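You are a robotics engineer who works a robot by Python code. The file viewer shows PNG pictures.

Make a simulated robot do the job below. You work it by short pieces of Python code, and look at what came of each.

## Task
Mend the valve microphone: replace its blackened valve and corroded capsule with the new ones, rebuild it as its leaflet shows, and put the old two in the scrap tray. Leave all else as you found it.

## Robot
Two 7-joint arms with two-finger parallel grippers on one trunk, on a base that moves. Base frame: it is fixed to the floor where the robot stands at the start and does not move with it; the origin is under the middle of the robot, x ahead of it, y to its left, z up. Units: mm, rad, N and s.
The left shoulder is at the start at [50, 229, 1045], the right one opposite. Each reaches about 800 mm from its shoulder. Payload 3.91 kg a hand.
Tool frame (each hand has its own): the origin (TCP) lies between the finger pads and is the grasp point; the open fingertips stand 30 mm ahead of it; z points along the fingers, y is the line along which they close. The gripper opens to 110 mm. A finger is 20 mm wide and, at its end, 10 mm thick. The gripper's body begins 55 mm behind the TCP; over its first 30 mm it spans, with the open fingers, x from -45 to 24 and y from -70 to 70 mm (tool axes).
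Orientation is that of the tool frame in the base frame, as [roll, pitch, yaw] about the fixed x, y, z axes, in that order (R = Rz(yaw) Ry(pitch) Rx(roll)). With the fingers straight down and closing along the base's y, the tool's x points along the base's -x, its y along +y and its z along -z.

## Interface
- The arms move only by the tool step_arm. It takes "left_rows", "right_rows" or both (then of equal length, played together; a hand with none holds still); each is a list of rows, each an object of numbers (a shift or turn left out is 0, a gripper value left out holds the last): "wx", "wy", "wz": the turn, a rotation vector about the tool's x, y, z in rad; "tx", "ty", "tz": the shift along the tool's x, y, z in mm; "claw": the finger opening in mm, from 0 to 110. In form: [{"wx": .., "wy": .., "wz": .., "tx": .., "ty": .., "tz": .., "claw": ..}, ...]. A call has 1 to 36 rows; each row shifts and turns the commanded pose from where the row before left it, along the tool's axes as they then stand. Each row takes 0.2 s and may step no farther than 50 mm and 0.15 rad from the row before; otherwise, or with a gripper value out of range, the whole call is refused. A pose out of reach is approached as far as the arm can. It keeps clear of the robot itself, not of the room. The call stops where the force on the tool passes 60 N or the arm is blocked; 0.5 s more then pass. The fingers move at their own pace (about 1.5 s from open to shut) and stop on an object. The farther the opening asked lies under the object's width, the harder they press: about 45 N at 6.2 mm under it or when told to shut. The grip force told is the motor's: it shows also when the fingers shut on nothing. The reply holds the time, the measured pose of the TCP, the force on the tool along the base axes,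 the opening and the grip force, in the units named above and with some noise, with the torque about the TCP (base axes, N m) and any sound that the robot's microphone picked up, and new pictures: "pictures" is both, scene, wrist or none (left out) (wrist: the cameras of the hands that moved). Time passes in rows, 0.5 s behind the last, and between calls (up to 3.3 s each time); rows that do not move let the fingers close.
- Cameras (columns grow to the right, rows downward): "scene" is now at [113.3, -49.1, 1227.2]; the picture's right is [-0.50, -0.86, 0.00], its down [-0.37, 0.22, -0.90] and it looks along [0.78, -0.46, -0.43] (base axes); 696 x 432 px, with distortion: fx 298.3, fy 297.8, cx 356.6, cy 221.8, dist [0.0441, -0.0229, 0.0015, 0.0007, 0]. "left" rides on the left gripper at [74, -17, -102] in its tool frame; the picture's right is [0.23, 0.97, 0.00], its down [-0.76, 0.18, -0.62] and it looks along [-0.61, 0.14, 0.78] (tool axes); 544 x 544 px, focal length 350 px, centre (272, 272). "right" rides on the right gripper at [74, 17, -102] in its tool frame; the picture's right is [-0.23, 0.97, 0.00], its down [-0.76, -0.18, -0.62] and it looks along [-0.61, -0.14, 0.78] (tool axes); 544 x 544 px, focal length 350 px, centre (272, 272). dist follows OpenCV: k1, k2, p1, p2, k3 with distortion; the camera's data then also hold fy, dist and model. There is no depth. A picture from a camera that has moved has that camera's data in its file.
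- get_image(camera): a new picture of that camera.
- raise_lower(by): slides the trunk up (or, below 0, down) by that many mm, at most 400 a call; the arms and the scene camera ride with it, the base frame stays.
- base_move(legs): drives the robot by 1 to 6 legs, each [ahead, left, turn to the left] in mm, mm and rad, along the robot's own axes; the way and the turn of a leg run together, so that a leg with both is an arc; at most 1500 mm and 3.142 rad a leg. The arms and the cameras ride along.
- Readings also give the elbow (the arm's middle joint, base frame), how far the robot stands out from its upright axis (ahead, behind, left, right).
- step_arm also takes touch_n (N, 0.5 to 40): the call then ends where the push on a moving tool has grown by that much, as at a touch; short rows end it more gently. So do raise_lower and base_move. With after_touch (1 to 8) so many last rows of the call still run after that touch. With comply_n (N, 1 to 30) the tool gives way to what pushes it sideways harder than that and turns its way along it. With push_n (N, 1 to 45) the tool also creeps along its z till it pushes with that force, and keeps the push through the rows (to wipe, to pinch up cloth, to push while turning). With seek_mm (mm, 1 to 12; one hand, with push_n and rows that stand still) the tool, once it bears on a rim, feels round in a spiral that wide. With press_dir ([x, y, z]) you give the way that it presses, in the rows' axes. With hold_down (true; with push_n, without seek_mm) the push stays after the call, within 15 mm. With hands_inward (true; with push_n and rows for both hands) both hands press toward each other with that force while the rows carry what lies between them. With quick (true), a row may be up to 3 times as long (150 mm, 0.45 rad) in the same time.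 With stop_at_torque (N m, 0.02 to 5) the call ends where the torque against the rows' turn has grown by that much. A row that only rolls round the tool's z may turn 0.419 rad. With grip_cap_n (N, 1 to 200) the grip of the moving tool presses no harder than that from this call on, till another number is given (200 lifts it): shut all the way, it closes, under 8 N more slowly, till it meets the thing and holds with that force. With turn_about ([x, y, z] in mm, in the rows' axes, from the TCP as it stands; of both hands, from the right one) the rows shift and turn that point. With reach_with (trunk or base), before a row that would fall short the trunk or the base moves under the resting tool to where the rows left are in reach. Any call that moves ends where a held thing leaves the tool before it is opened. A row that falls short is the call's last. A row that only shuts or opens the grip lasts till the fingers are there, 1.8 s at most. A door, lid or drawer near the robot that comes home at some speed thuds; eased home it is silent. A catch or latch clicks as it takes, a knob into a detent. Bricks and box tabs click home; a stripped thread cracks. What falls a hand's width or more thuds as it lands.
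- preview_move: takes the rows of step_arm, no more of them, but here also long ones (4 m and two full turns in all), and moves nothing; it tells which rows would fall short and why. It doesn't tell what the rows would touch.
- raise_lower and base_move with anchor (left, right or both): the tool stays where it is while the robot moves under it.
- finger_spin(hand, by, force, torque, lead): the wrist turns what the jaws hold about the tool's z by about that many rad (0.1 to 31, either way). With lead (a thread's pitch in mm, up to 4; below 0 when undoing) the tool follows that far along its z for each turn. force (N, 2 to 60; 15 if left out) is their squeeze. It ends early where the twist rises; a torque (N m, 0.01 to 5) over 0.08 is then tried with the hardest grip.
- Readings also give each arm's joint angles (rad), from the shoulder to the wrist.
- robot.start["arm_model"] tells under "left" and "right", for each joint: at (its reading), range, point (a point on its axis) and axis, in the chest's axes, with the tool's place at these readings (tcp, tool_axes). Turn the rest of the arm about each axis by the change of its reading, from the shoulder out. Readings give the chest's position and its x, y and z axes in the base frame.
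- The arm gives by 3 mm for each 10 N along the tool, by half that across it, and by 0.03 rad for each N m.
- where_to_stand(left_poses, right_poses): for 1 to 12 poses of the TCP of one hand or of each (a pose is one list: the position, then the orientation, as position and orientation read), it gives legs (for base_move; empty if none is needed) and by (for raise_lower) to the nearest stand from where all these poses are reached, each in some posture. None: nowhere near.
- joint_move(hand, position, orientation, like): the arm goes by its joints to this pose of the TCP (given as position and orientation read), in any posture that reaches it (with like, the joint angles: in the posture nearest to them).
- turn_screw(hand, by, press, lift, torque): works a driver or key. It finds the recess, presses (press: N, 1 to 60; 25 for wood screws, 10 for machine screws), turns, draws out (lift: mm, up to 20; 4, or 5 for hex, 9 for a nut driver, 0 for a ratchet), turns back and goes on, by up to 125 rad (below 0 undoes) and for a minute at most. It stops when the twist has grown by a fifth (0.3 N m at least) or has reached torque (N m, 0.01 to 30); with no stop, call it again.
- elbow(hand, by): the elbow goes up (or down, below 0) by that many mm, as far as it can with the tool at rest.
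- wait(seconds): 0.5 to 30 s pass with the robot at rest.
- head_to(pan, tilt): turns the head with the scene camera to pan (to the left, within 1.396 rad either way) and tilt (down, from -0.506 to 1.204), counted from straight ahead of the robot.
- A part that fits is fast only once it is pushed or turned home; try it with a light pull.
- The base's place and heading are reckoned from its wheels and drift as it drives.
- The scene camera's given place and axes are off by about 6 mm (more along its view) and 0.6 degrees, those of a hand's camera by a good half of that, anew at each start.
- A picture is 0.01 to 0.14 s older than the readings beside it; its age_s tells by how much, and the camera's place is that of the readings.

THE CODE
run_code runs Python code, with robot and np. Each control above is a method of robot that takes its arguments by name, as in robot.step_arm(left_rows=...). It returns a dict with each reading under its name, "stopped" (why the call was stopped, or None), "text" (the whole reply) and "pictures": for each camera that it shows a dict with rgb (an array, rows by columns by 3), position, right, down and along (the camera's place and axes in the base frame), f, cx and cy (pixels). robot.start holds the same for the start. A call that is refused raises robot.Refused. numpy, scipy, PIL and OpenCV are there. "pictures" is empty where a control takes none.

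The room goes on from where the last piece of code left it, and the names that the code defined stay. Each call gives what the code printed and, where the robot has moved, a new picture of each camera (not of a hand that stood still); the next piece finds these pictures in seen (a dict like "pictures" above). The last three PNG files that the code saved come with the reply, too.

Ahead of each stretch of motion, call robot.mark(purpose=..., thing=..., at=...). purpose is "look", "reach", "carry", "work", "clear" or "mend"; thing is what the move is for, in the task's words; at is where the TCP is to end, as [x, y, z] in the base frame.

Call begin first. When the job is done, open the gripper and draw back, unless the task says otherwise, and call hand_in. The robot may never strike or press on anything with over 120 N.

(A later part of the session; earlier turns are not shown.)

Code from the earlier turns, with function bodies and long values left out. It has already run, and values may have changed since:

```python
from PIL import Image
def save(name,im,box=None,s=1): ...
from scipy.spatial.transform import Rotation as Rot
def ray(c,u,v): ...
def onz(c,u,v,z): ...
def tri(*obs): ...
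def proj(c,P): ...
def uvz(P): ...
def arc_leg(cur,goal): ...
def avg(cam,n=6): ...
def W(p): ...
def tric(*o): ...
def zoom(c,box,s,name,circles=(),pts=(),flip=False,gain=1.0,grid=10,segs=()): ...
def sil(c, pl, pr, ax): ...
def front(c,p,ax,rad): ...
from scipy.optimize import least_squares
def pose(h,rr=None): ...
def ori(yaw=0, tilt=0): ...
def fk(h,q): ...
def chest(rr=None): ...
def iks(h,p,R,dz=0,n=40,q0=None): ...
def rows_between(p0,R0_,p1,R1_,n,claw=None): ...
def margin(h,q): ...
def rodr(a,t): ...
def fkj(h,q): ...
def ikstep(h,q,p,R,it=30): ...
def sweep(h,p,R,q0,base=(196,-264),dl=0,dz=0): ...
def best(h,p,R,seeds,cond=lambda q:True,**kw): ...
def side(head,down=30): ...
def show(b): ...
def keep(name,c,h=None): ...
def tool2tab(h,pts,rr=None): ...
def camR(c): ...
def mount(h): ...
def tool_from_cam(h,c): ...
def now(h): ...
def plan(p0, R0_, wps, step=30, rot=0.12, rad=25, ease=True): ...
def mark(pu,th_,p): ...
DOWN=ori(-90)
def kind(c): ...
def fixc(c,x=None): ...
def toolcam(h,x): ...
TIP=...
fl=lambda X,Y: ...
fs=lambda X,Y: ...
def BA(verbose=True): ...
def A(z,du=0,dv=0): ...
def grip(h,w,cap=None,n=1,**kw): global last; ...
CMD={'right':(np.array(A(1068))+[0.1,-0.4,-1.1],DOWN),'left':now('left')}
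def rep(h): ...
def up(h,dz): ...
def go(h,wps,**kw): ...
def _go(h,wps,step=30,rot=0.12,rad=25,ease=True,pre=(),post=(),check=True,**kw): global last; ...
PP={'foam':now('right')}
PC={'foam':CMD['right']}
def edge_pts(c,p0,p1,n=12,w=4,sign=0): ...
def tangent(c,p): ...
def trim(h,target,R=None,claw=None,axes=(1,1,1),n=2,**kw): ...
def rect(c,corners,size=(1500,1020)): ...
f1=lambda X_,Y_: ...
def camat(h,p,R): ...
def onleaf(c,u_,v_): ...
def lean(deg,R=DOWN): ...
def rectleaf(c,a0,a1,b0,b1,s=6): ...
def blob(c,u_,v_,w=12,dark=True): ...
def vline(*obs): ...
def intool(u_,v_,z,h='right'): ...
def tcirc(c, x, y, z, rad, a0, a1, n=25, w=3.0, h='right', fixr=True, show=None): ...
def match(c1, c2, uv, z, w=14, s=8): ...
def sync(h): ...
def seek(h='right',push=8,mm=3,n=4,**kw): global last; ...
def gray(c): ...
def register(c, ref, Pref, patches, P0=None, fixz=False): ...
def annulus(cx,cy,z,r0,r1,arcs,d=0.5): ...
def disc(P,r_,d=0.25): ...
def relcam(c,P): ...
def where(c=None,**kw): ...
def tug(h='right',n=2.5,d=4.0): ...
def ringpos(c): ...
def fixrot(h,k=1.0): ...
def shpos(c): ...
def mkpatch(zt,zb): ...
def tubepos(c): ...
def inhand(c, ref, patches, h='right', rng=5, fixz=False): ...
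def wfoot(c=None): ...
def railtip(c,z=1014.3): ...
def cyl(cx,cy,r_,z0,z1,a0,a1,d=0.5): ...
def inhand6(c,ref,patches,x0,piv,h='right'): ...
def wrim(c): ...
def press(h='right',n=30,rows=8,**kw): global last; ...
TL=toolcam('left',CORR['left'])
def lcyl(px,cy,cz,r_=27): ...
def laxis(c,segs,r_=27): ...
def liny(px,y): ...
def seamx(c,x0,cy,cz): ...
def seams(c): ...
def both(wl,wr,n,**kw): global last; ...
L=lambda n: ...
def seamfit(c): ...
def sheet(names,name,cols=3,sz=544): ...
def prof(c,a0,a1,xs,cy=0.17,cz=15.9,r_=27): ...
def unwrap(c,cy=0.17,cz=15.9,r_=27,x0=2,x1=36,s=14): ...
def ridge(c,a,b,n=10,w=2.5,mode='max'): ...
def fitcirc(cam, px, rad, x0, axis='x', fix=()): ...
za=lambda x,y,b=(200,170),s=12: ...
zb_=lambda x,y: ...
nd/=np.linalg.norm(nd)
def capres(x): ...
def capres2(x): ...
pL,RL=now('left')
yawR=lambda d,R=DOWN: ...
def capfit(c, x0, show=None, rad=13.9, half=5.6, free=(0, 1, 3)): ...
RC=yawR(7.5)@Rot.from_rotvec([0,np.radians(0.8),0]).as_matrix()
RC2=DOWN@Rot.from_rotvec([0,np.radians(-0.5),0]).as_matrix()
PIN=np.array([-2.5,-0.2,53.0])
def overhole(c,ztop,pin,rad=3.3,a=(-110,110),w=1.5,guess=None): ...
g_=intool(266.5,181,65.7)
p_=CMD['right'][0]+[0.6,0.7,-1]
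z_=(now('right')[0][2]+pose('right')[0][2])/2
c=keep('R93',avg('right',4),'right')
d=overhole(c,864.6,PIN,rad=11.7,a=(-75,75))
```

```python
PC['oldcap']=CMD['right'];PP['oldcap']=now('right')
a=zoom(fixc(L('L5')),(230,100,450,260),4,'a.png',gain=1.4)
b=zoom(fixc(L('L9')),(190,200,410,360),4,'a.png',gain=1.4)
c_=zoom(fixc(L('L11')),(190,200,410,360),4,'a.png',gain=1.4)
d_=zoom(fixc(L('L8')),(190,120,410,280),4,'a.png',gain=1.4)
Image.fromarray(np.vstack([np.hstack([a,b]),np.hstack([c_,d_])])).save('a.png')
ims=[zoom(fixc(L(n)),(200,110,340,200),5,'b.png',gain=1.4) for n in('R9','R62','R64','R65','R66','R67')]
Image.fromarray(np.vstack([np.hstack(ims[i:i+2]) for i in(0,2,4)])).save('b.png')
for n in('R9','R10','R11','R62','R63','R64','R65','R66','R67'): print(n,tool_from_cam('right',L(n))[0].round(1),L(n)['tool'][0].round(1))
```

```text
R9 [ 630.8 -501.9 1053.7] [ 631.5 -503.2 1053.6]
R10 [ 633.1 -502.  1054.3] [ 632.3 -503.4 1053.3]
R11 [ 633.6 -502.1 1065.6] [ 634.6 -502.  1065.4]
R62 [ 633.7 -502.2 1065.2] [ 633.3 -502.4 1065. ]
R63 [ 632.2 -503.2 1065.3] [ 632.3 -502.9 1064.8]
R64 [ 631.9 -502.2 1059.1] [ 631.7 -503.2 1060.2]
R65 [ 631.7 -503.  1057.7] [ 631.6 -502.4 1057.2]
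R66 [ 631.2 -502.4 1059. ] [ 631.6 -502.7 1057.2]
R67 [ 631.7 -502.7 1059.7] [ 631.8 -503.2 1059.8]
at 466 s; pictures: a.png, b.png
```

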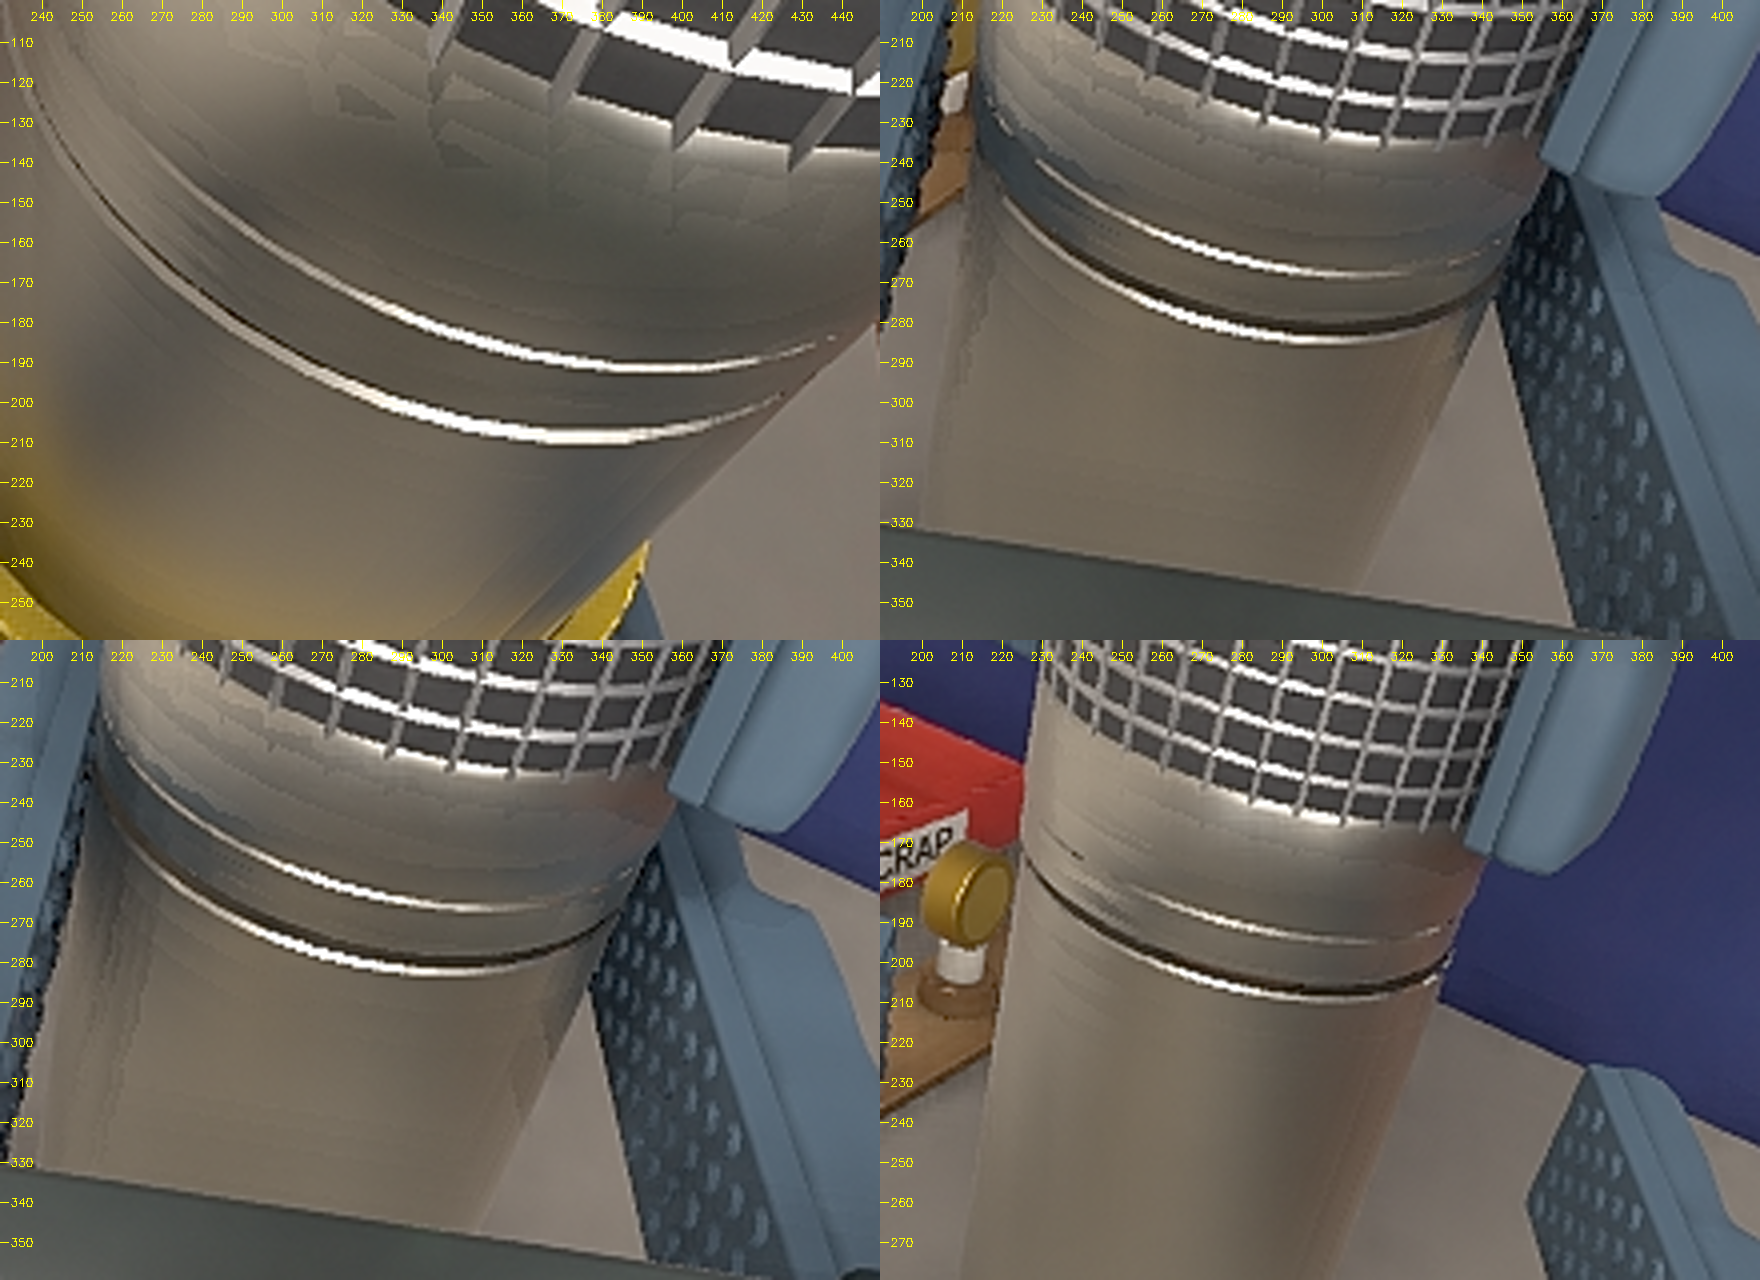

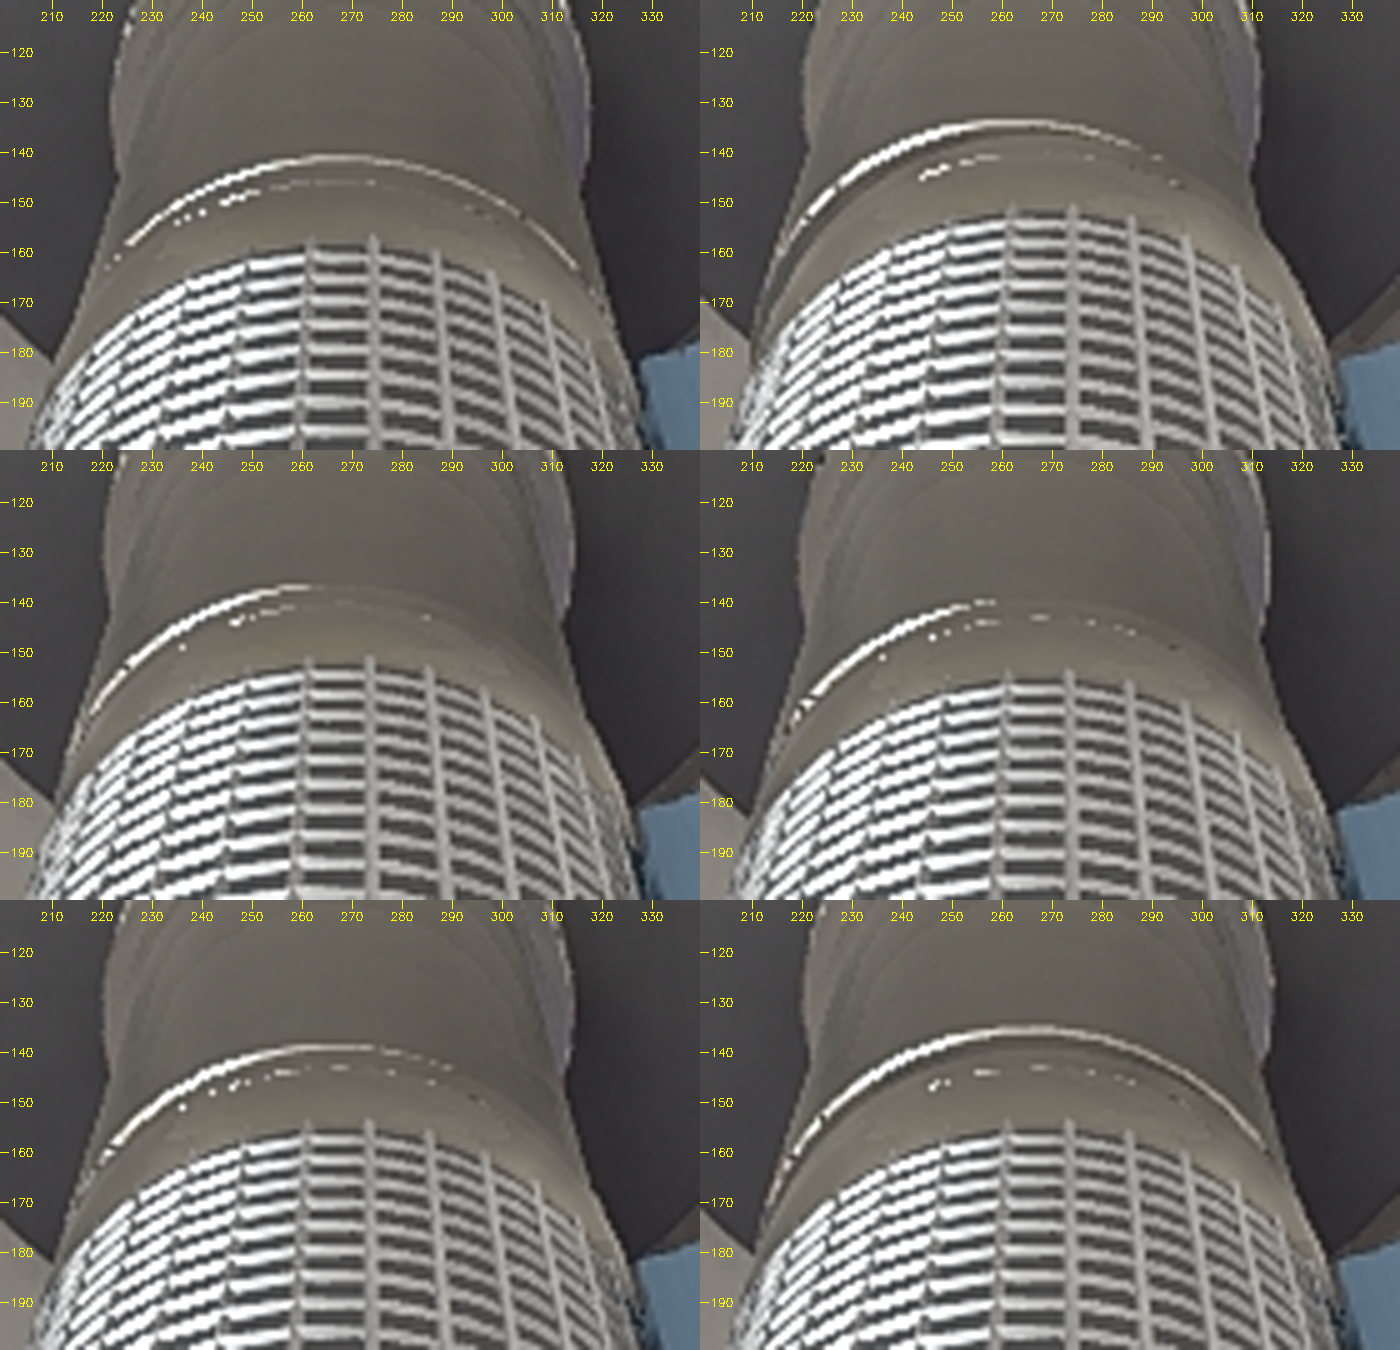

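```python
sheet(['R12','R13','R14','R15','R16','R17','R18','R54','R55','R56','R57','R58'],'a.png',4,400)
for n in ['R12','R14','R15','R16','R17','R54','R55','R56','R57','R58']: print(n,tool_from_cam('right',L(n))[0].round(1),L(n)['tool'][0].round(1))
```

```text
R12 [ 735.5 -501.  1122. ] [ 736.1 -501.6 1123.6]
R14 [ 689.7 -723.1  892.8] [ 691.  -721.9  892. ]
R15 [ 632.4 -499.9 1062.4] [ 632.6 -501.7 1062.8]
R16 [ 631.1 -502.5  994.3] [ 630.5 -501.7  995.1]
R17 [ 631.  -502.9 1109.3] [ 631.  -502.5 1108.4]
R54 [ 768.9 -506.8  926.4] [ 769.4 -507.3  925.2]
R55 [ 630.7 -500.7 1102.4] [ 632.4 -501.2 1101.6]
R56 [ 632.3 -501.1 1005.6] [ 632.9 -501.3 1006.5]
R57 [ 631.6 -503.4  992.8] [ 631.5 -501.8  993. ]
R58 [ 689.2 -723.2  898.7] [ 687.5 -721.8  899.8]
at 466 s; pictures: a.png
```

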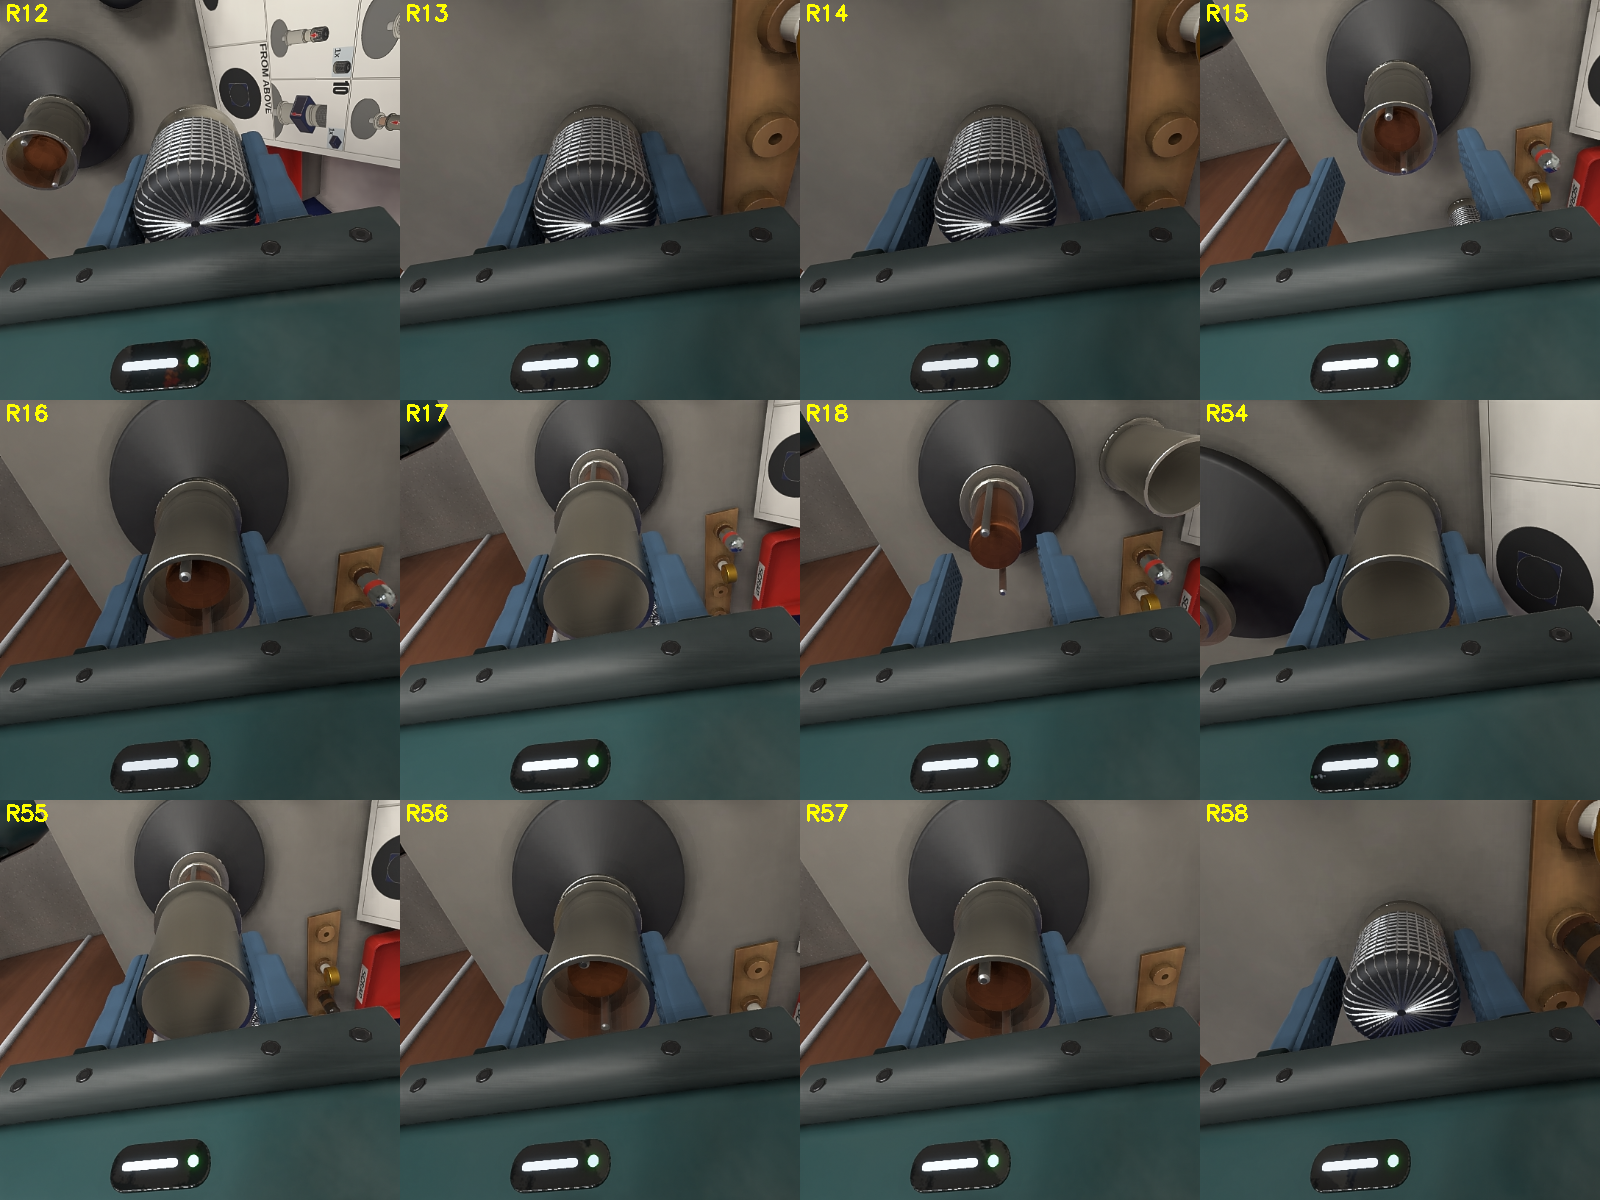

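```python
ims=[zoom(fixc(L(n)),(190,90,350,330),5,'b.png',gain=1.5) for n in('R16','R57')]
Image.fromarray(np.hstack(ims)).save('a.png')
ims=[zoom(fixc(L(n)),(205,50,345,270),6,'b.png',gain=1.5) for n in('R15','R18')]
Image.fromarray(np.hstack(ims)).save('b.png')
```

```text
at 466 s; pictures: a.png, b.png
```

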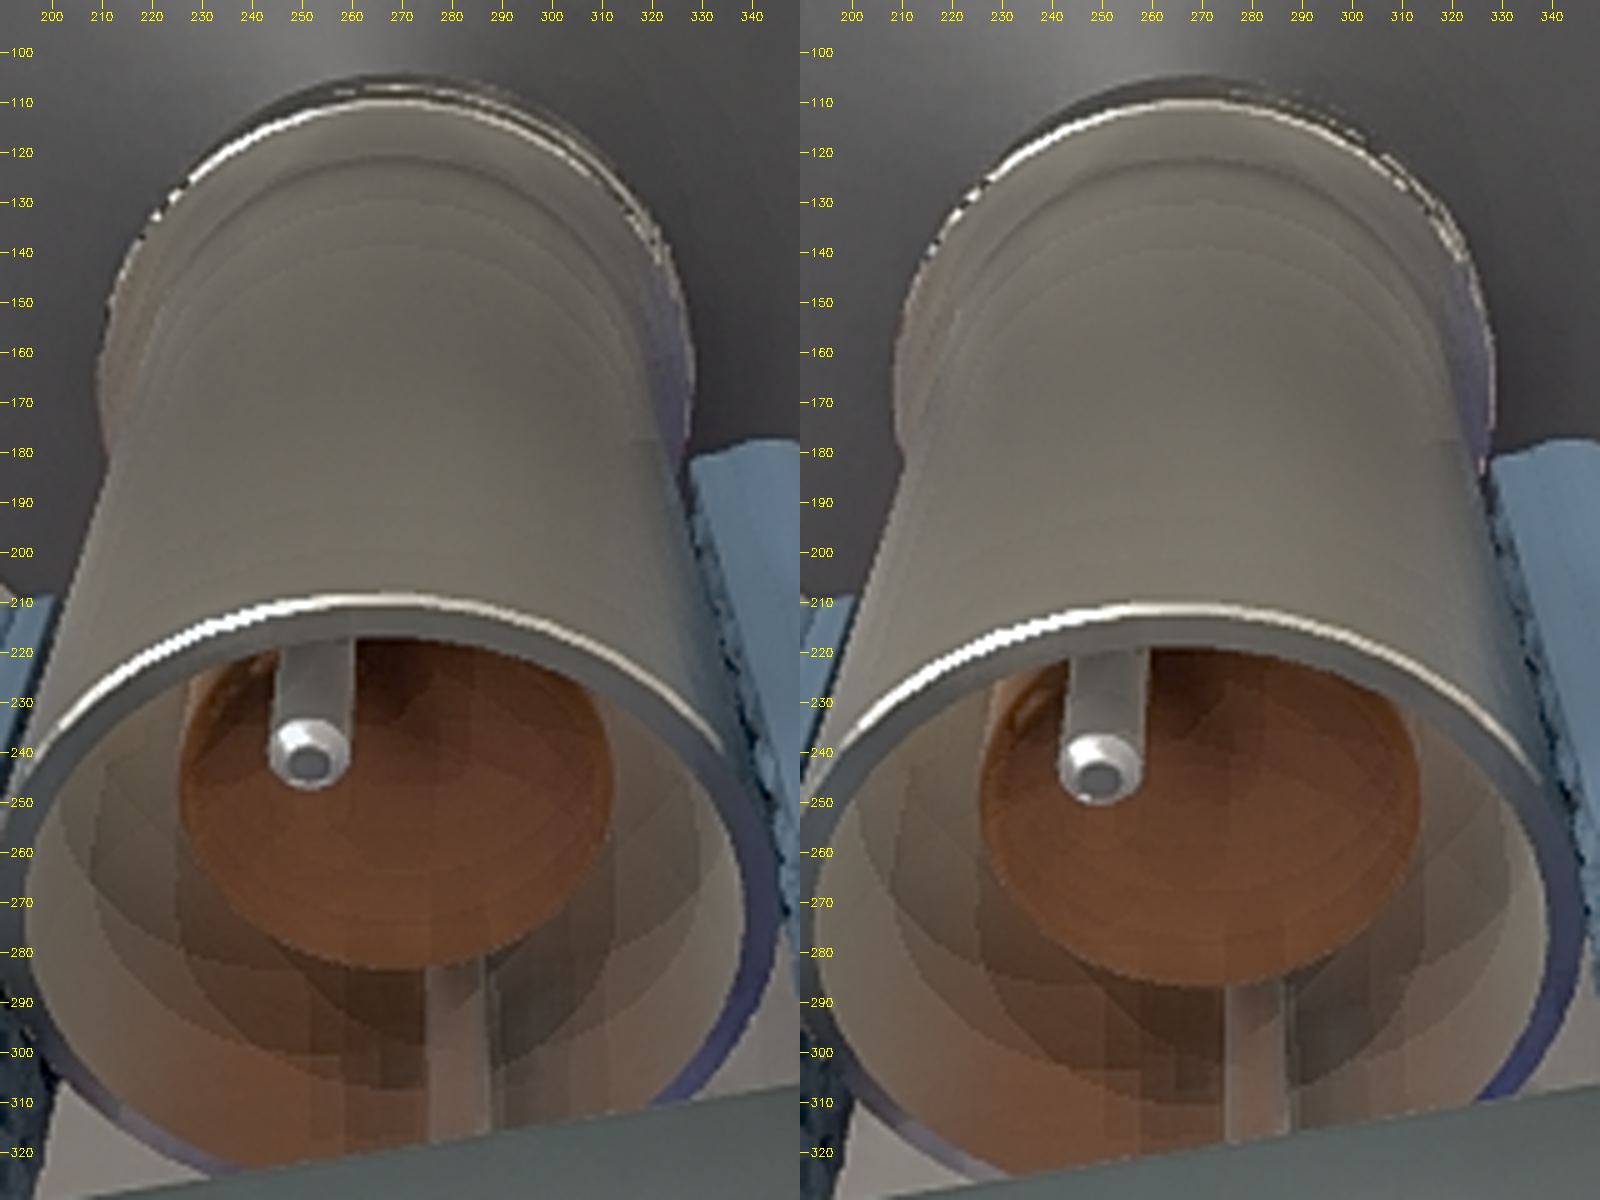

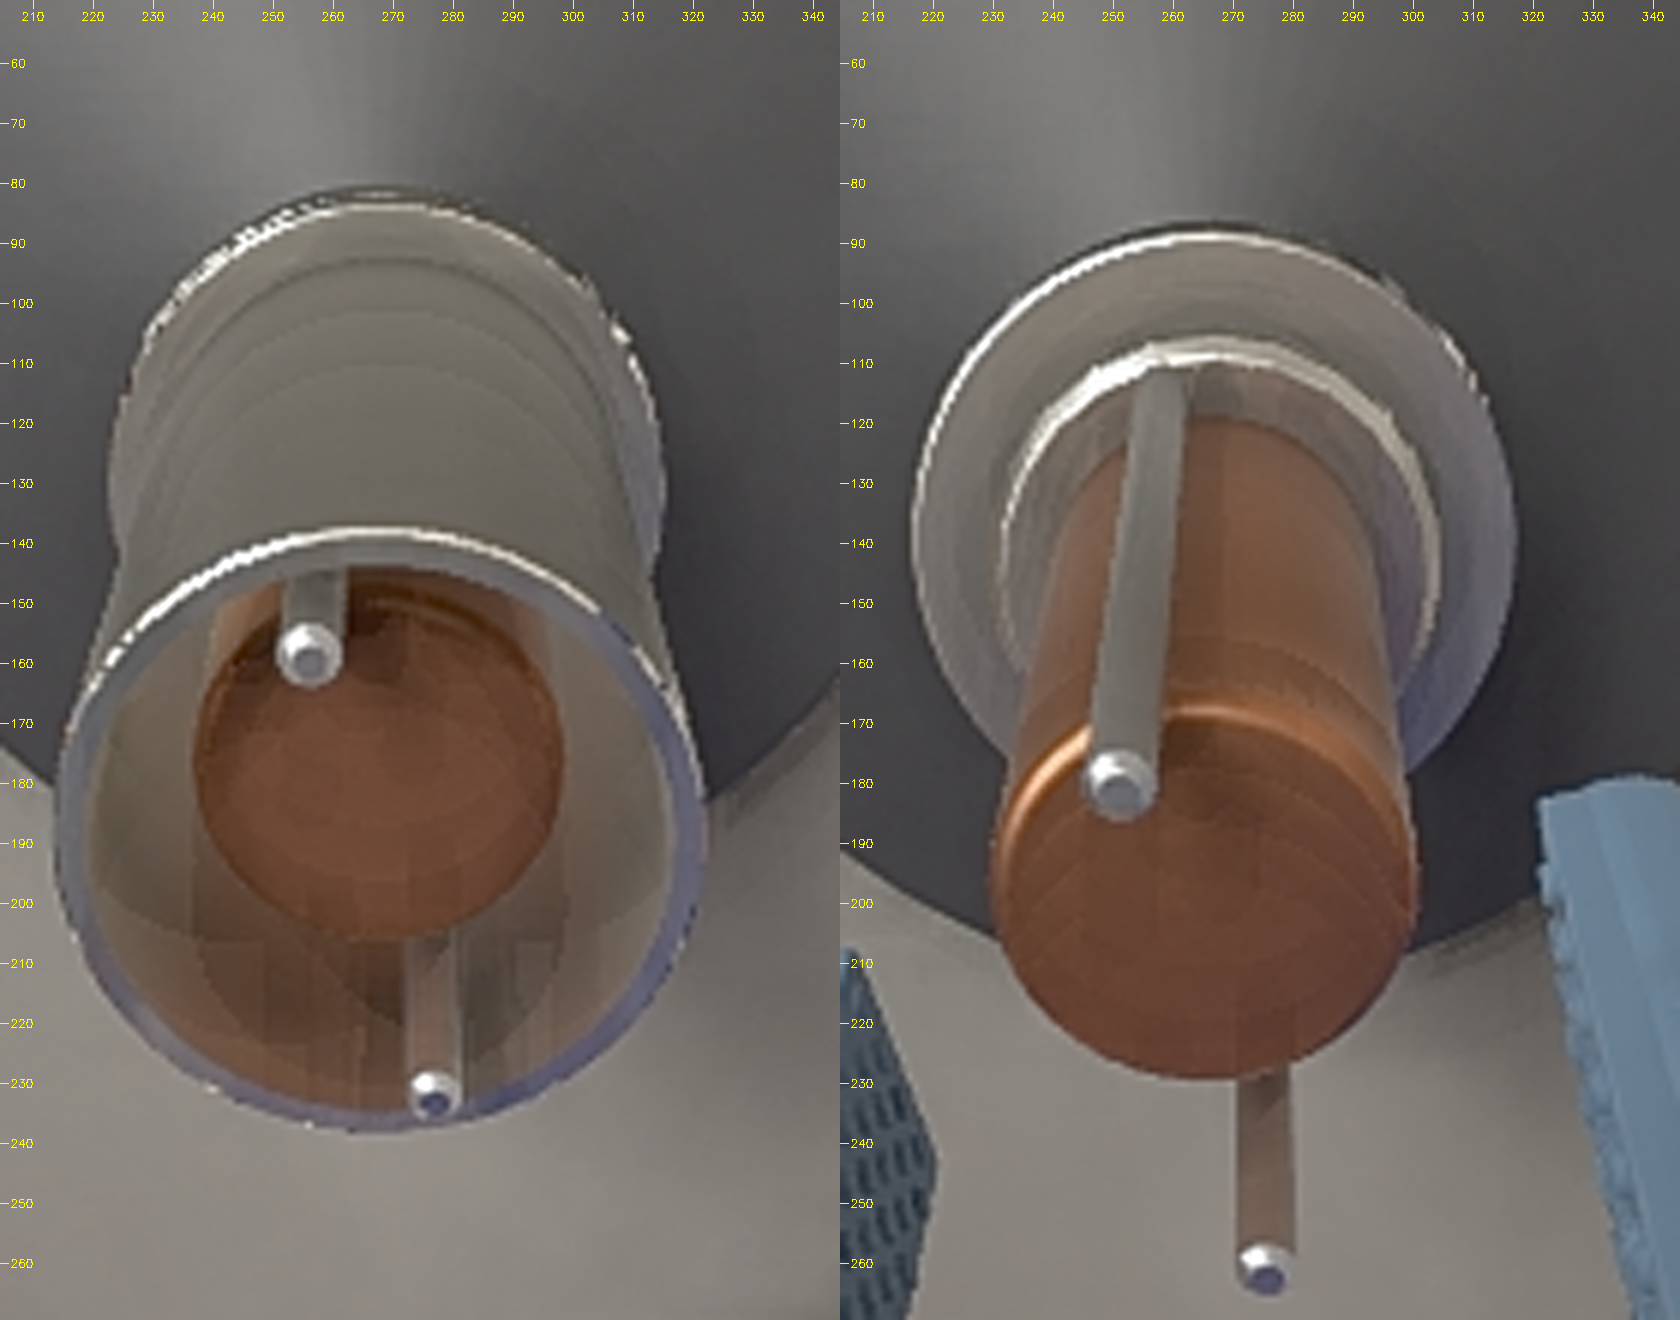

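```python
def tip_on(c,px,z=1014.3):
    p,d=ray(fixc(c),*px);p=uvz(p);d=uvz(d);return p+d*(z-p[2])/d[2]
for n,pa,pb in(('R15',(205+308/6-.5,50+659/6-.5),(205+434/6-.5,50+1103/6-.5)),('R18',(205+(1119-840)/6-.5,50+792/6-.5),(205+(1267-840)/6-.5,50+1278/6-.5))):
    a=tip_on(L(n),pa);b=tip_on(L(n),pb);d=a-b;print(n,a.round(1),b.round(1),np.linalg.norm(d).round(2),'yaw',np.degrees(np.arctan2(-d[0],d[1])).round(2))
c=keep('L28',avg('left',8),'left');zoom(fixc(c),(195,255,335,355),9,'a.png',gain=1.5)
```

```text
R15 [ 631.  -481.  1014.3] [ 631.6 -521.2 1014.3] 40.22 yaw 0.87
R18 [ 631.5 -482.  1014.3] [ 632.1 -521.9 1014.3] 39.97 yaw 0.91
at 466 s; pictures: a.png
```

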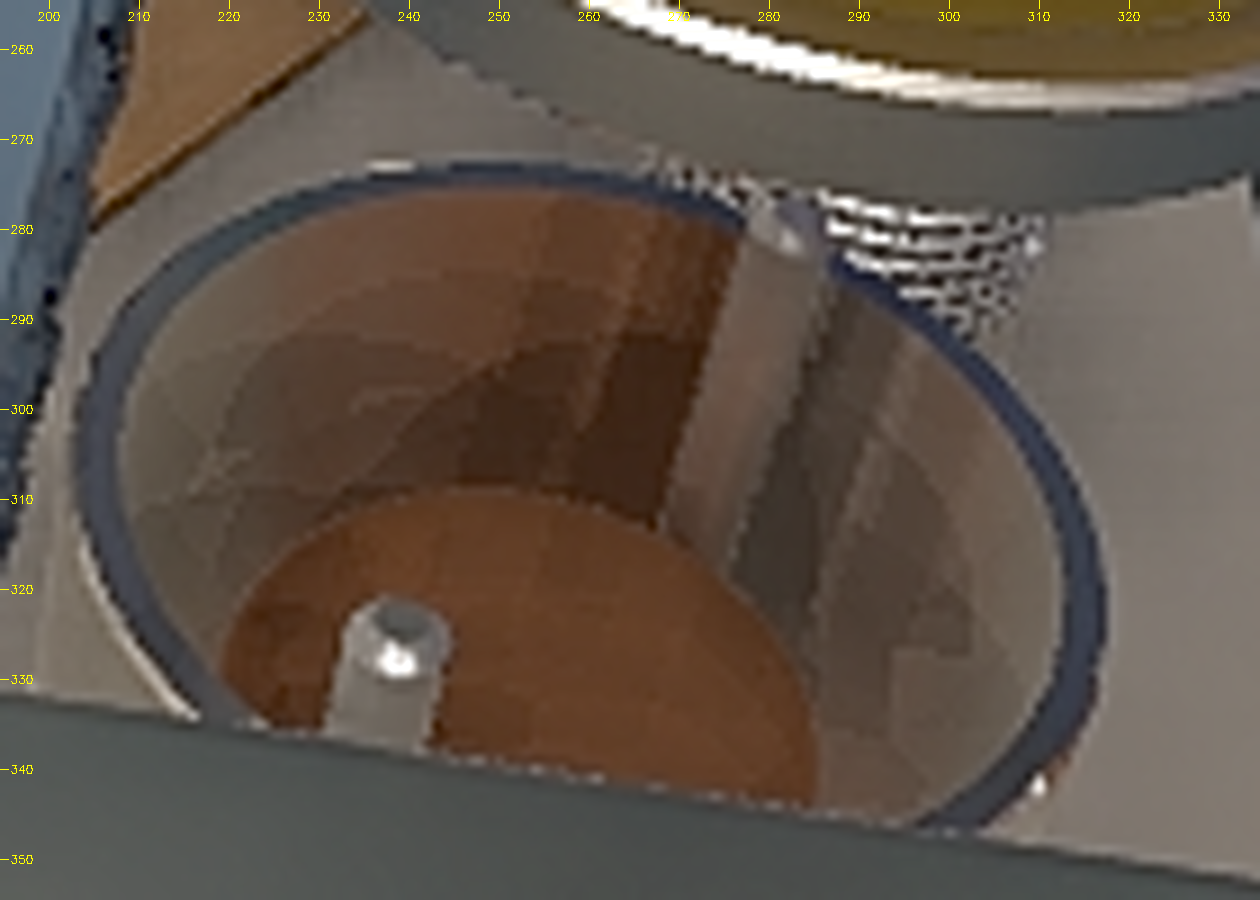

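```python
def lplane(px,x): p,d=ray(TL,*px);return p+d*(x-p[0])/d[0]
pa=(195+400/9-.5,255+620/9-.5);pb=(282.6,277.9)
for x_ in(-30,-28.7,-27):
    a=lplane(pa,x_);b=lplane(pb,x_);d=a-b;dt=RL@d
    print(x_,a.round(1),b.round(1),np.linalg.norm(d).round(2),np.degrees(np.arctan2(-dt[0],dt[1])).round(2),(pL+RL@((a+b)/2)).round(1))
```

```text
-30 [-30.   -9.8  -1.1] [-30.    9.2  33.5] 39.52 1.17 [ 633.3 -506.2 1013.8]
-28.7 [-28.7  -9.9  -2.3] [-28.7   8.8  31.9] 39.04 1.17 [ 632.8 -504.9 1015.1]
-27 [-27.  -10.1  -3.9] [-27.    8.4  29.8] 38.41 1.17 [ 632.1 -503.1 1016.7]
at 466 s; pictures: none, as the robot has not moved
```

```python
RD=yawR(6.5)@Rot.from_rotvec([0,np.radians(1.2),0]).as_matrix()
mark('clear','corroded capsule',CMD['right'][0]+[0,0,50])
grip('right',26)
p_=CMD['right'][0]
mark('reach','capsule deck',(631,-502.5,1087))
go('right',[(p_+[0,0,60],DOWN,26),((730,-580,1110),yawR(3),56),((636,-507,1150),RD,56),((632.3,-500.5,1101),RD,56)],step=40,rad=35)
c=keep('R94',avg('right',4),'right')
print(tcirc(c,0,0,45.5,27,-80,30,w=3),tcirc(c,0,0,41,23.4,-150,150,w=3),tcirc(c,0,0,37,3.3,-170,170,w=2))
zoom(fixc(c),(190,120,350,280),6,'a.png',gain=1.3)
c=keep('L29',avg('left',6),'left');zoom(fixc(c),(180,120,420,320),5,'b.png',gain=1.3)
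```

```text
right t 466.2 p [ 788.4 -620.   909.1] rd [ 789.5 -618.4  908.8] F [-0.6  0.5 -0.7] T [-0.02  0.    0.  ] w 26.0 g 0.1 elb [ 502. -658. 1178.] chz 1044.2 stop None
right t 469.0 p [ 633.3 -501.1 1098.6] rd [ 632.3 -500.9 1098.8] F [-0.4  1.4  0. ] T [-0.01  0.01  0.  ] w 56.1 g 0.0 elb [ 384. -670. 1258.] chz 1044.2 stop None
   err [ 1.  -0.6 -2.4] [-0.17 -0.07  0.22]
[-2.41 -1.83 27.    0.05] [-2.22 -2.08 23.4   0.45] [-2.1  -1.83  3.3   0.1 ]
at 469 s; pictures: scene, right, a.png, b.png
```

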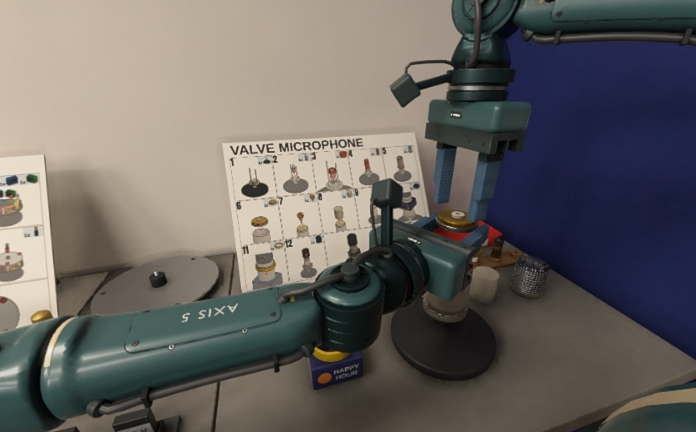

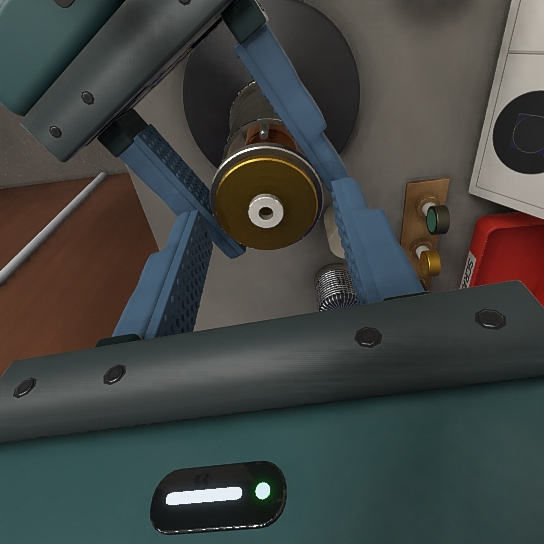

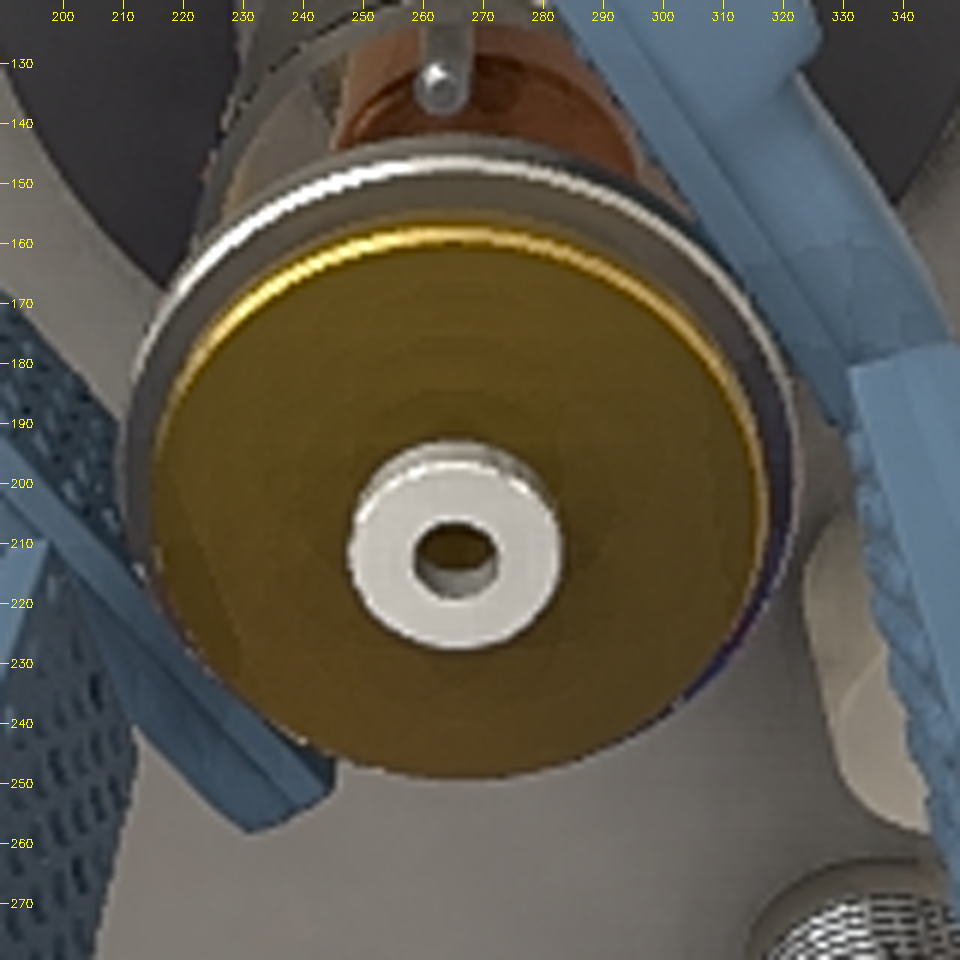

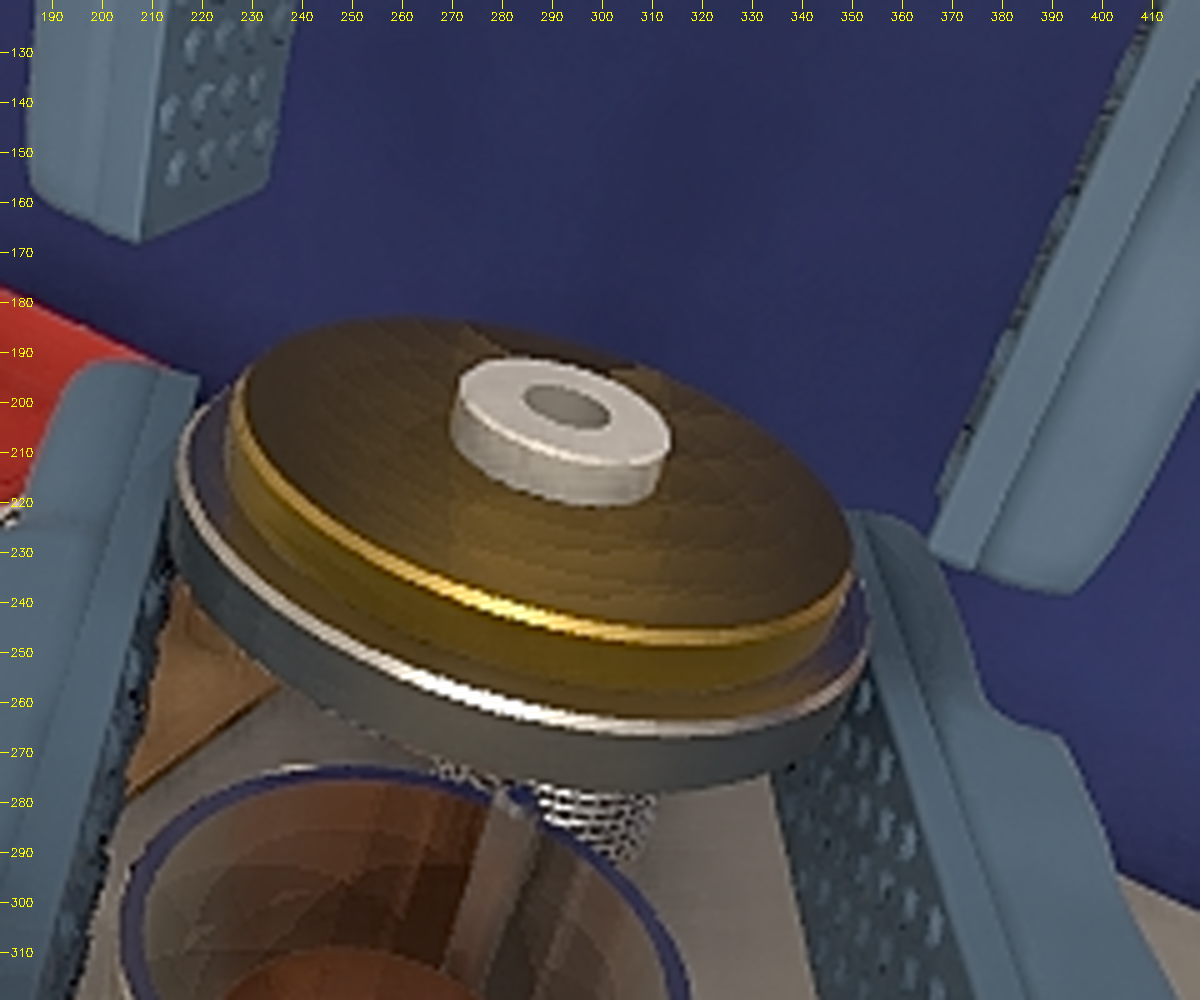

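```python
print(TIP)
def deck_in_right(px,w):
    RLn=now('left')[1];RRn=now('right')[1];M=RLn.T@RRn
    def res(x):
        Q=np.array([[x[3],w/2,30],[-x[3],w/2,30],[x[3],-w/2,30]])@M.T+x[:3]
        return (proj(TL,Q)-np.array(px)).ravel()
    o_=least_squares(res,[55,0,14,9]);print('  res',o_.fun.round(2),'half width',o_.x[3].round(2))
    d=M.T@(np.array([12.3,0.15,14.25])-o_.x[:3]);print('  ledge centre in right frame',d.round(2),'axis',(M.T@nd).round(3));return d
d=deck_in_right([(207,168),(233,156),(365.3,229.5)],56.1)
c=L('R94')
for z_ in (41,43,45):
    print(z_,tcirc(c,-1.5,-1.8,z_+0.3,27,-80,30,w=1.5),tcirc(c,-1.5,-1.8,z_-8.3,3.3,-170,170,w=1.5,fixr=False),tcirc(c,-1.5,-1.8,z_-8.3,7.6,80,280,w=1.5,fixr=False),tcirc(c,-1.5,-1.8,z_-4.6,23.2,140,230,w=1.5,fixr=True))
```

```text
{'right': [((10, -55, 30), (140.3, 221)), ((-10, -55, 30), (159.3, 256)), ((10, 55, 30), (397.7, 166.5)), ((-10, 55, 30), (397.8, 209.5))], 'left': [((10, -55, 30), (148, 180)), ((-10, -55, 30), (148, 222.5)), ((10, 55, 30), (407, 233)), ((-10, 55, 30), (388.5, 267.5))]}
  res [ 0.42 -0.8  -0.06 -0.13 -0.33  0.83] half width 9.1
  ledge centre in right frame [-4.39 -0.45 44.49] axis [-0.004  0.001 -1.   ]
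41 [-1.04 -0.99 27.    0.09] [-0.02 -1.41  3.24  0.02] [ 0.26 -1.35  7.81  0.07] [ 0.4  -1.49 23.2   0.05]
43 [-1.71 -1.5  27.    0.08] [-1.09 -1.7   3.29  0.03] [-0.77 -1.65  7.96  0.05] [-0.81 -1.2  23.2   0.1 ]
45 [-2.34 -1.83 27.    0.06] [-2.17 -1.99  3.33  0.03] [-1.83 -1.95  8.05  0.03] [-2.17 -1.59 23.2   0.08]
at 469 s; pictures: none, as the robot has not moved
```

```python
go('right',[(CMD['right'][0]+[-1.3,-1.2,-12.2],RD,52)],step=2,ease=False,touch_n=3,check=False)
c=keep('R95',avg('right',4),'right')
for z_ in (29.5,31,32.5):
    print(z_,tcirc(c,0,0,z_+0.3,27,-60,30,w=1.5),tcirc(c,0,0,z_-8.3,3.3,-170,170,w=2,fixr=False),tcirc(c,0,0,z_-8.3,8,80,280,w=2,fixr=False))
zoom(fixc(c),(190,140,350,300),6,'a.png',gain=1.3)
c=keep('L30',avg('left',6),'left');zoom(fixc(c),(180,140,400,320),6,'b.png',gain=1.3)
```

```text
right t 470.7 p [ 630.2 -500.7 1089.1] rd [ 630.1 -501.8 1089.7] F [-0.2 -1.   0.2] T [ 0.02  0.04 -0.04] w 52.4 g 0.0 elb [ 384. -671. 1256.] chz 1044.2 stop None
   err [-0.8  1.   0.3] [-0.16  0.09  0.19]
29.5 [-0.69  1.36 27.    0.05] [0.54 0.94 3.21 0.03] [0.85 0.96 7.77 0.04]
31 [-1.25  0.96 27.    0.06] [-0.32  0.73  3.25  0.03] [-0.02  0.74  7.86  0.03]
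32.5 [-0.78  0.67 27.    0.05] [-1.19  0.5   3.29  0.03] [-0.9   0.53  7.93  0.03]
at 471 s; pictures: scene, right, a.png, b.png
```

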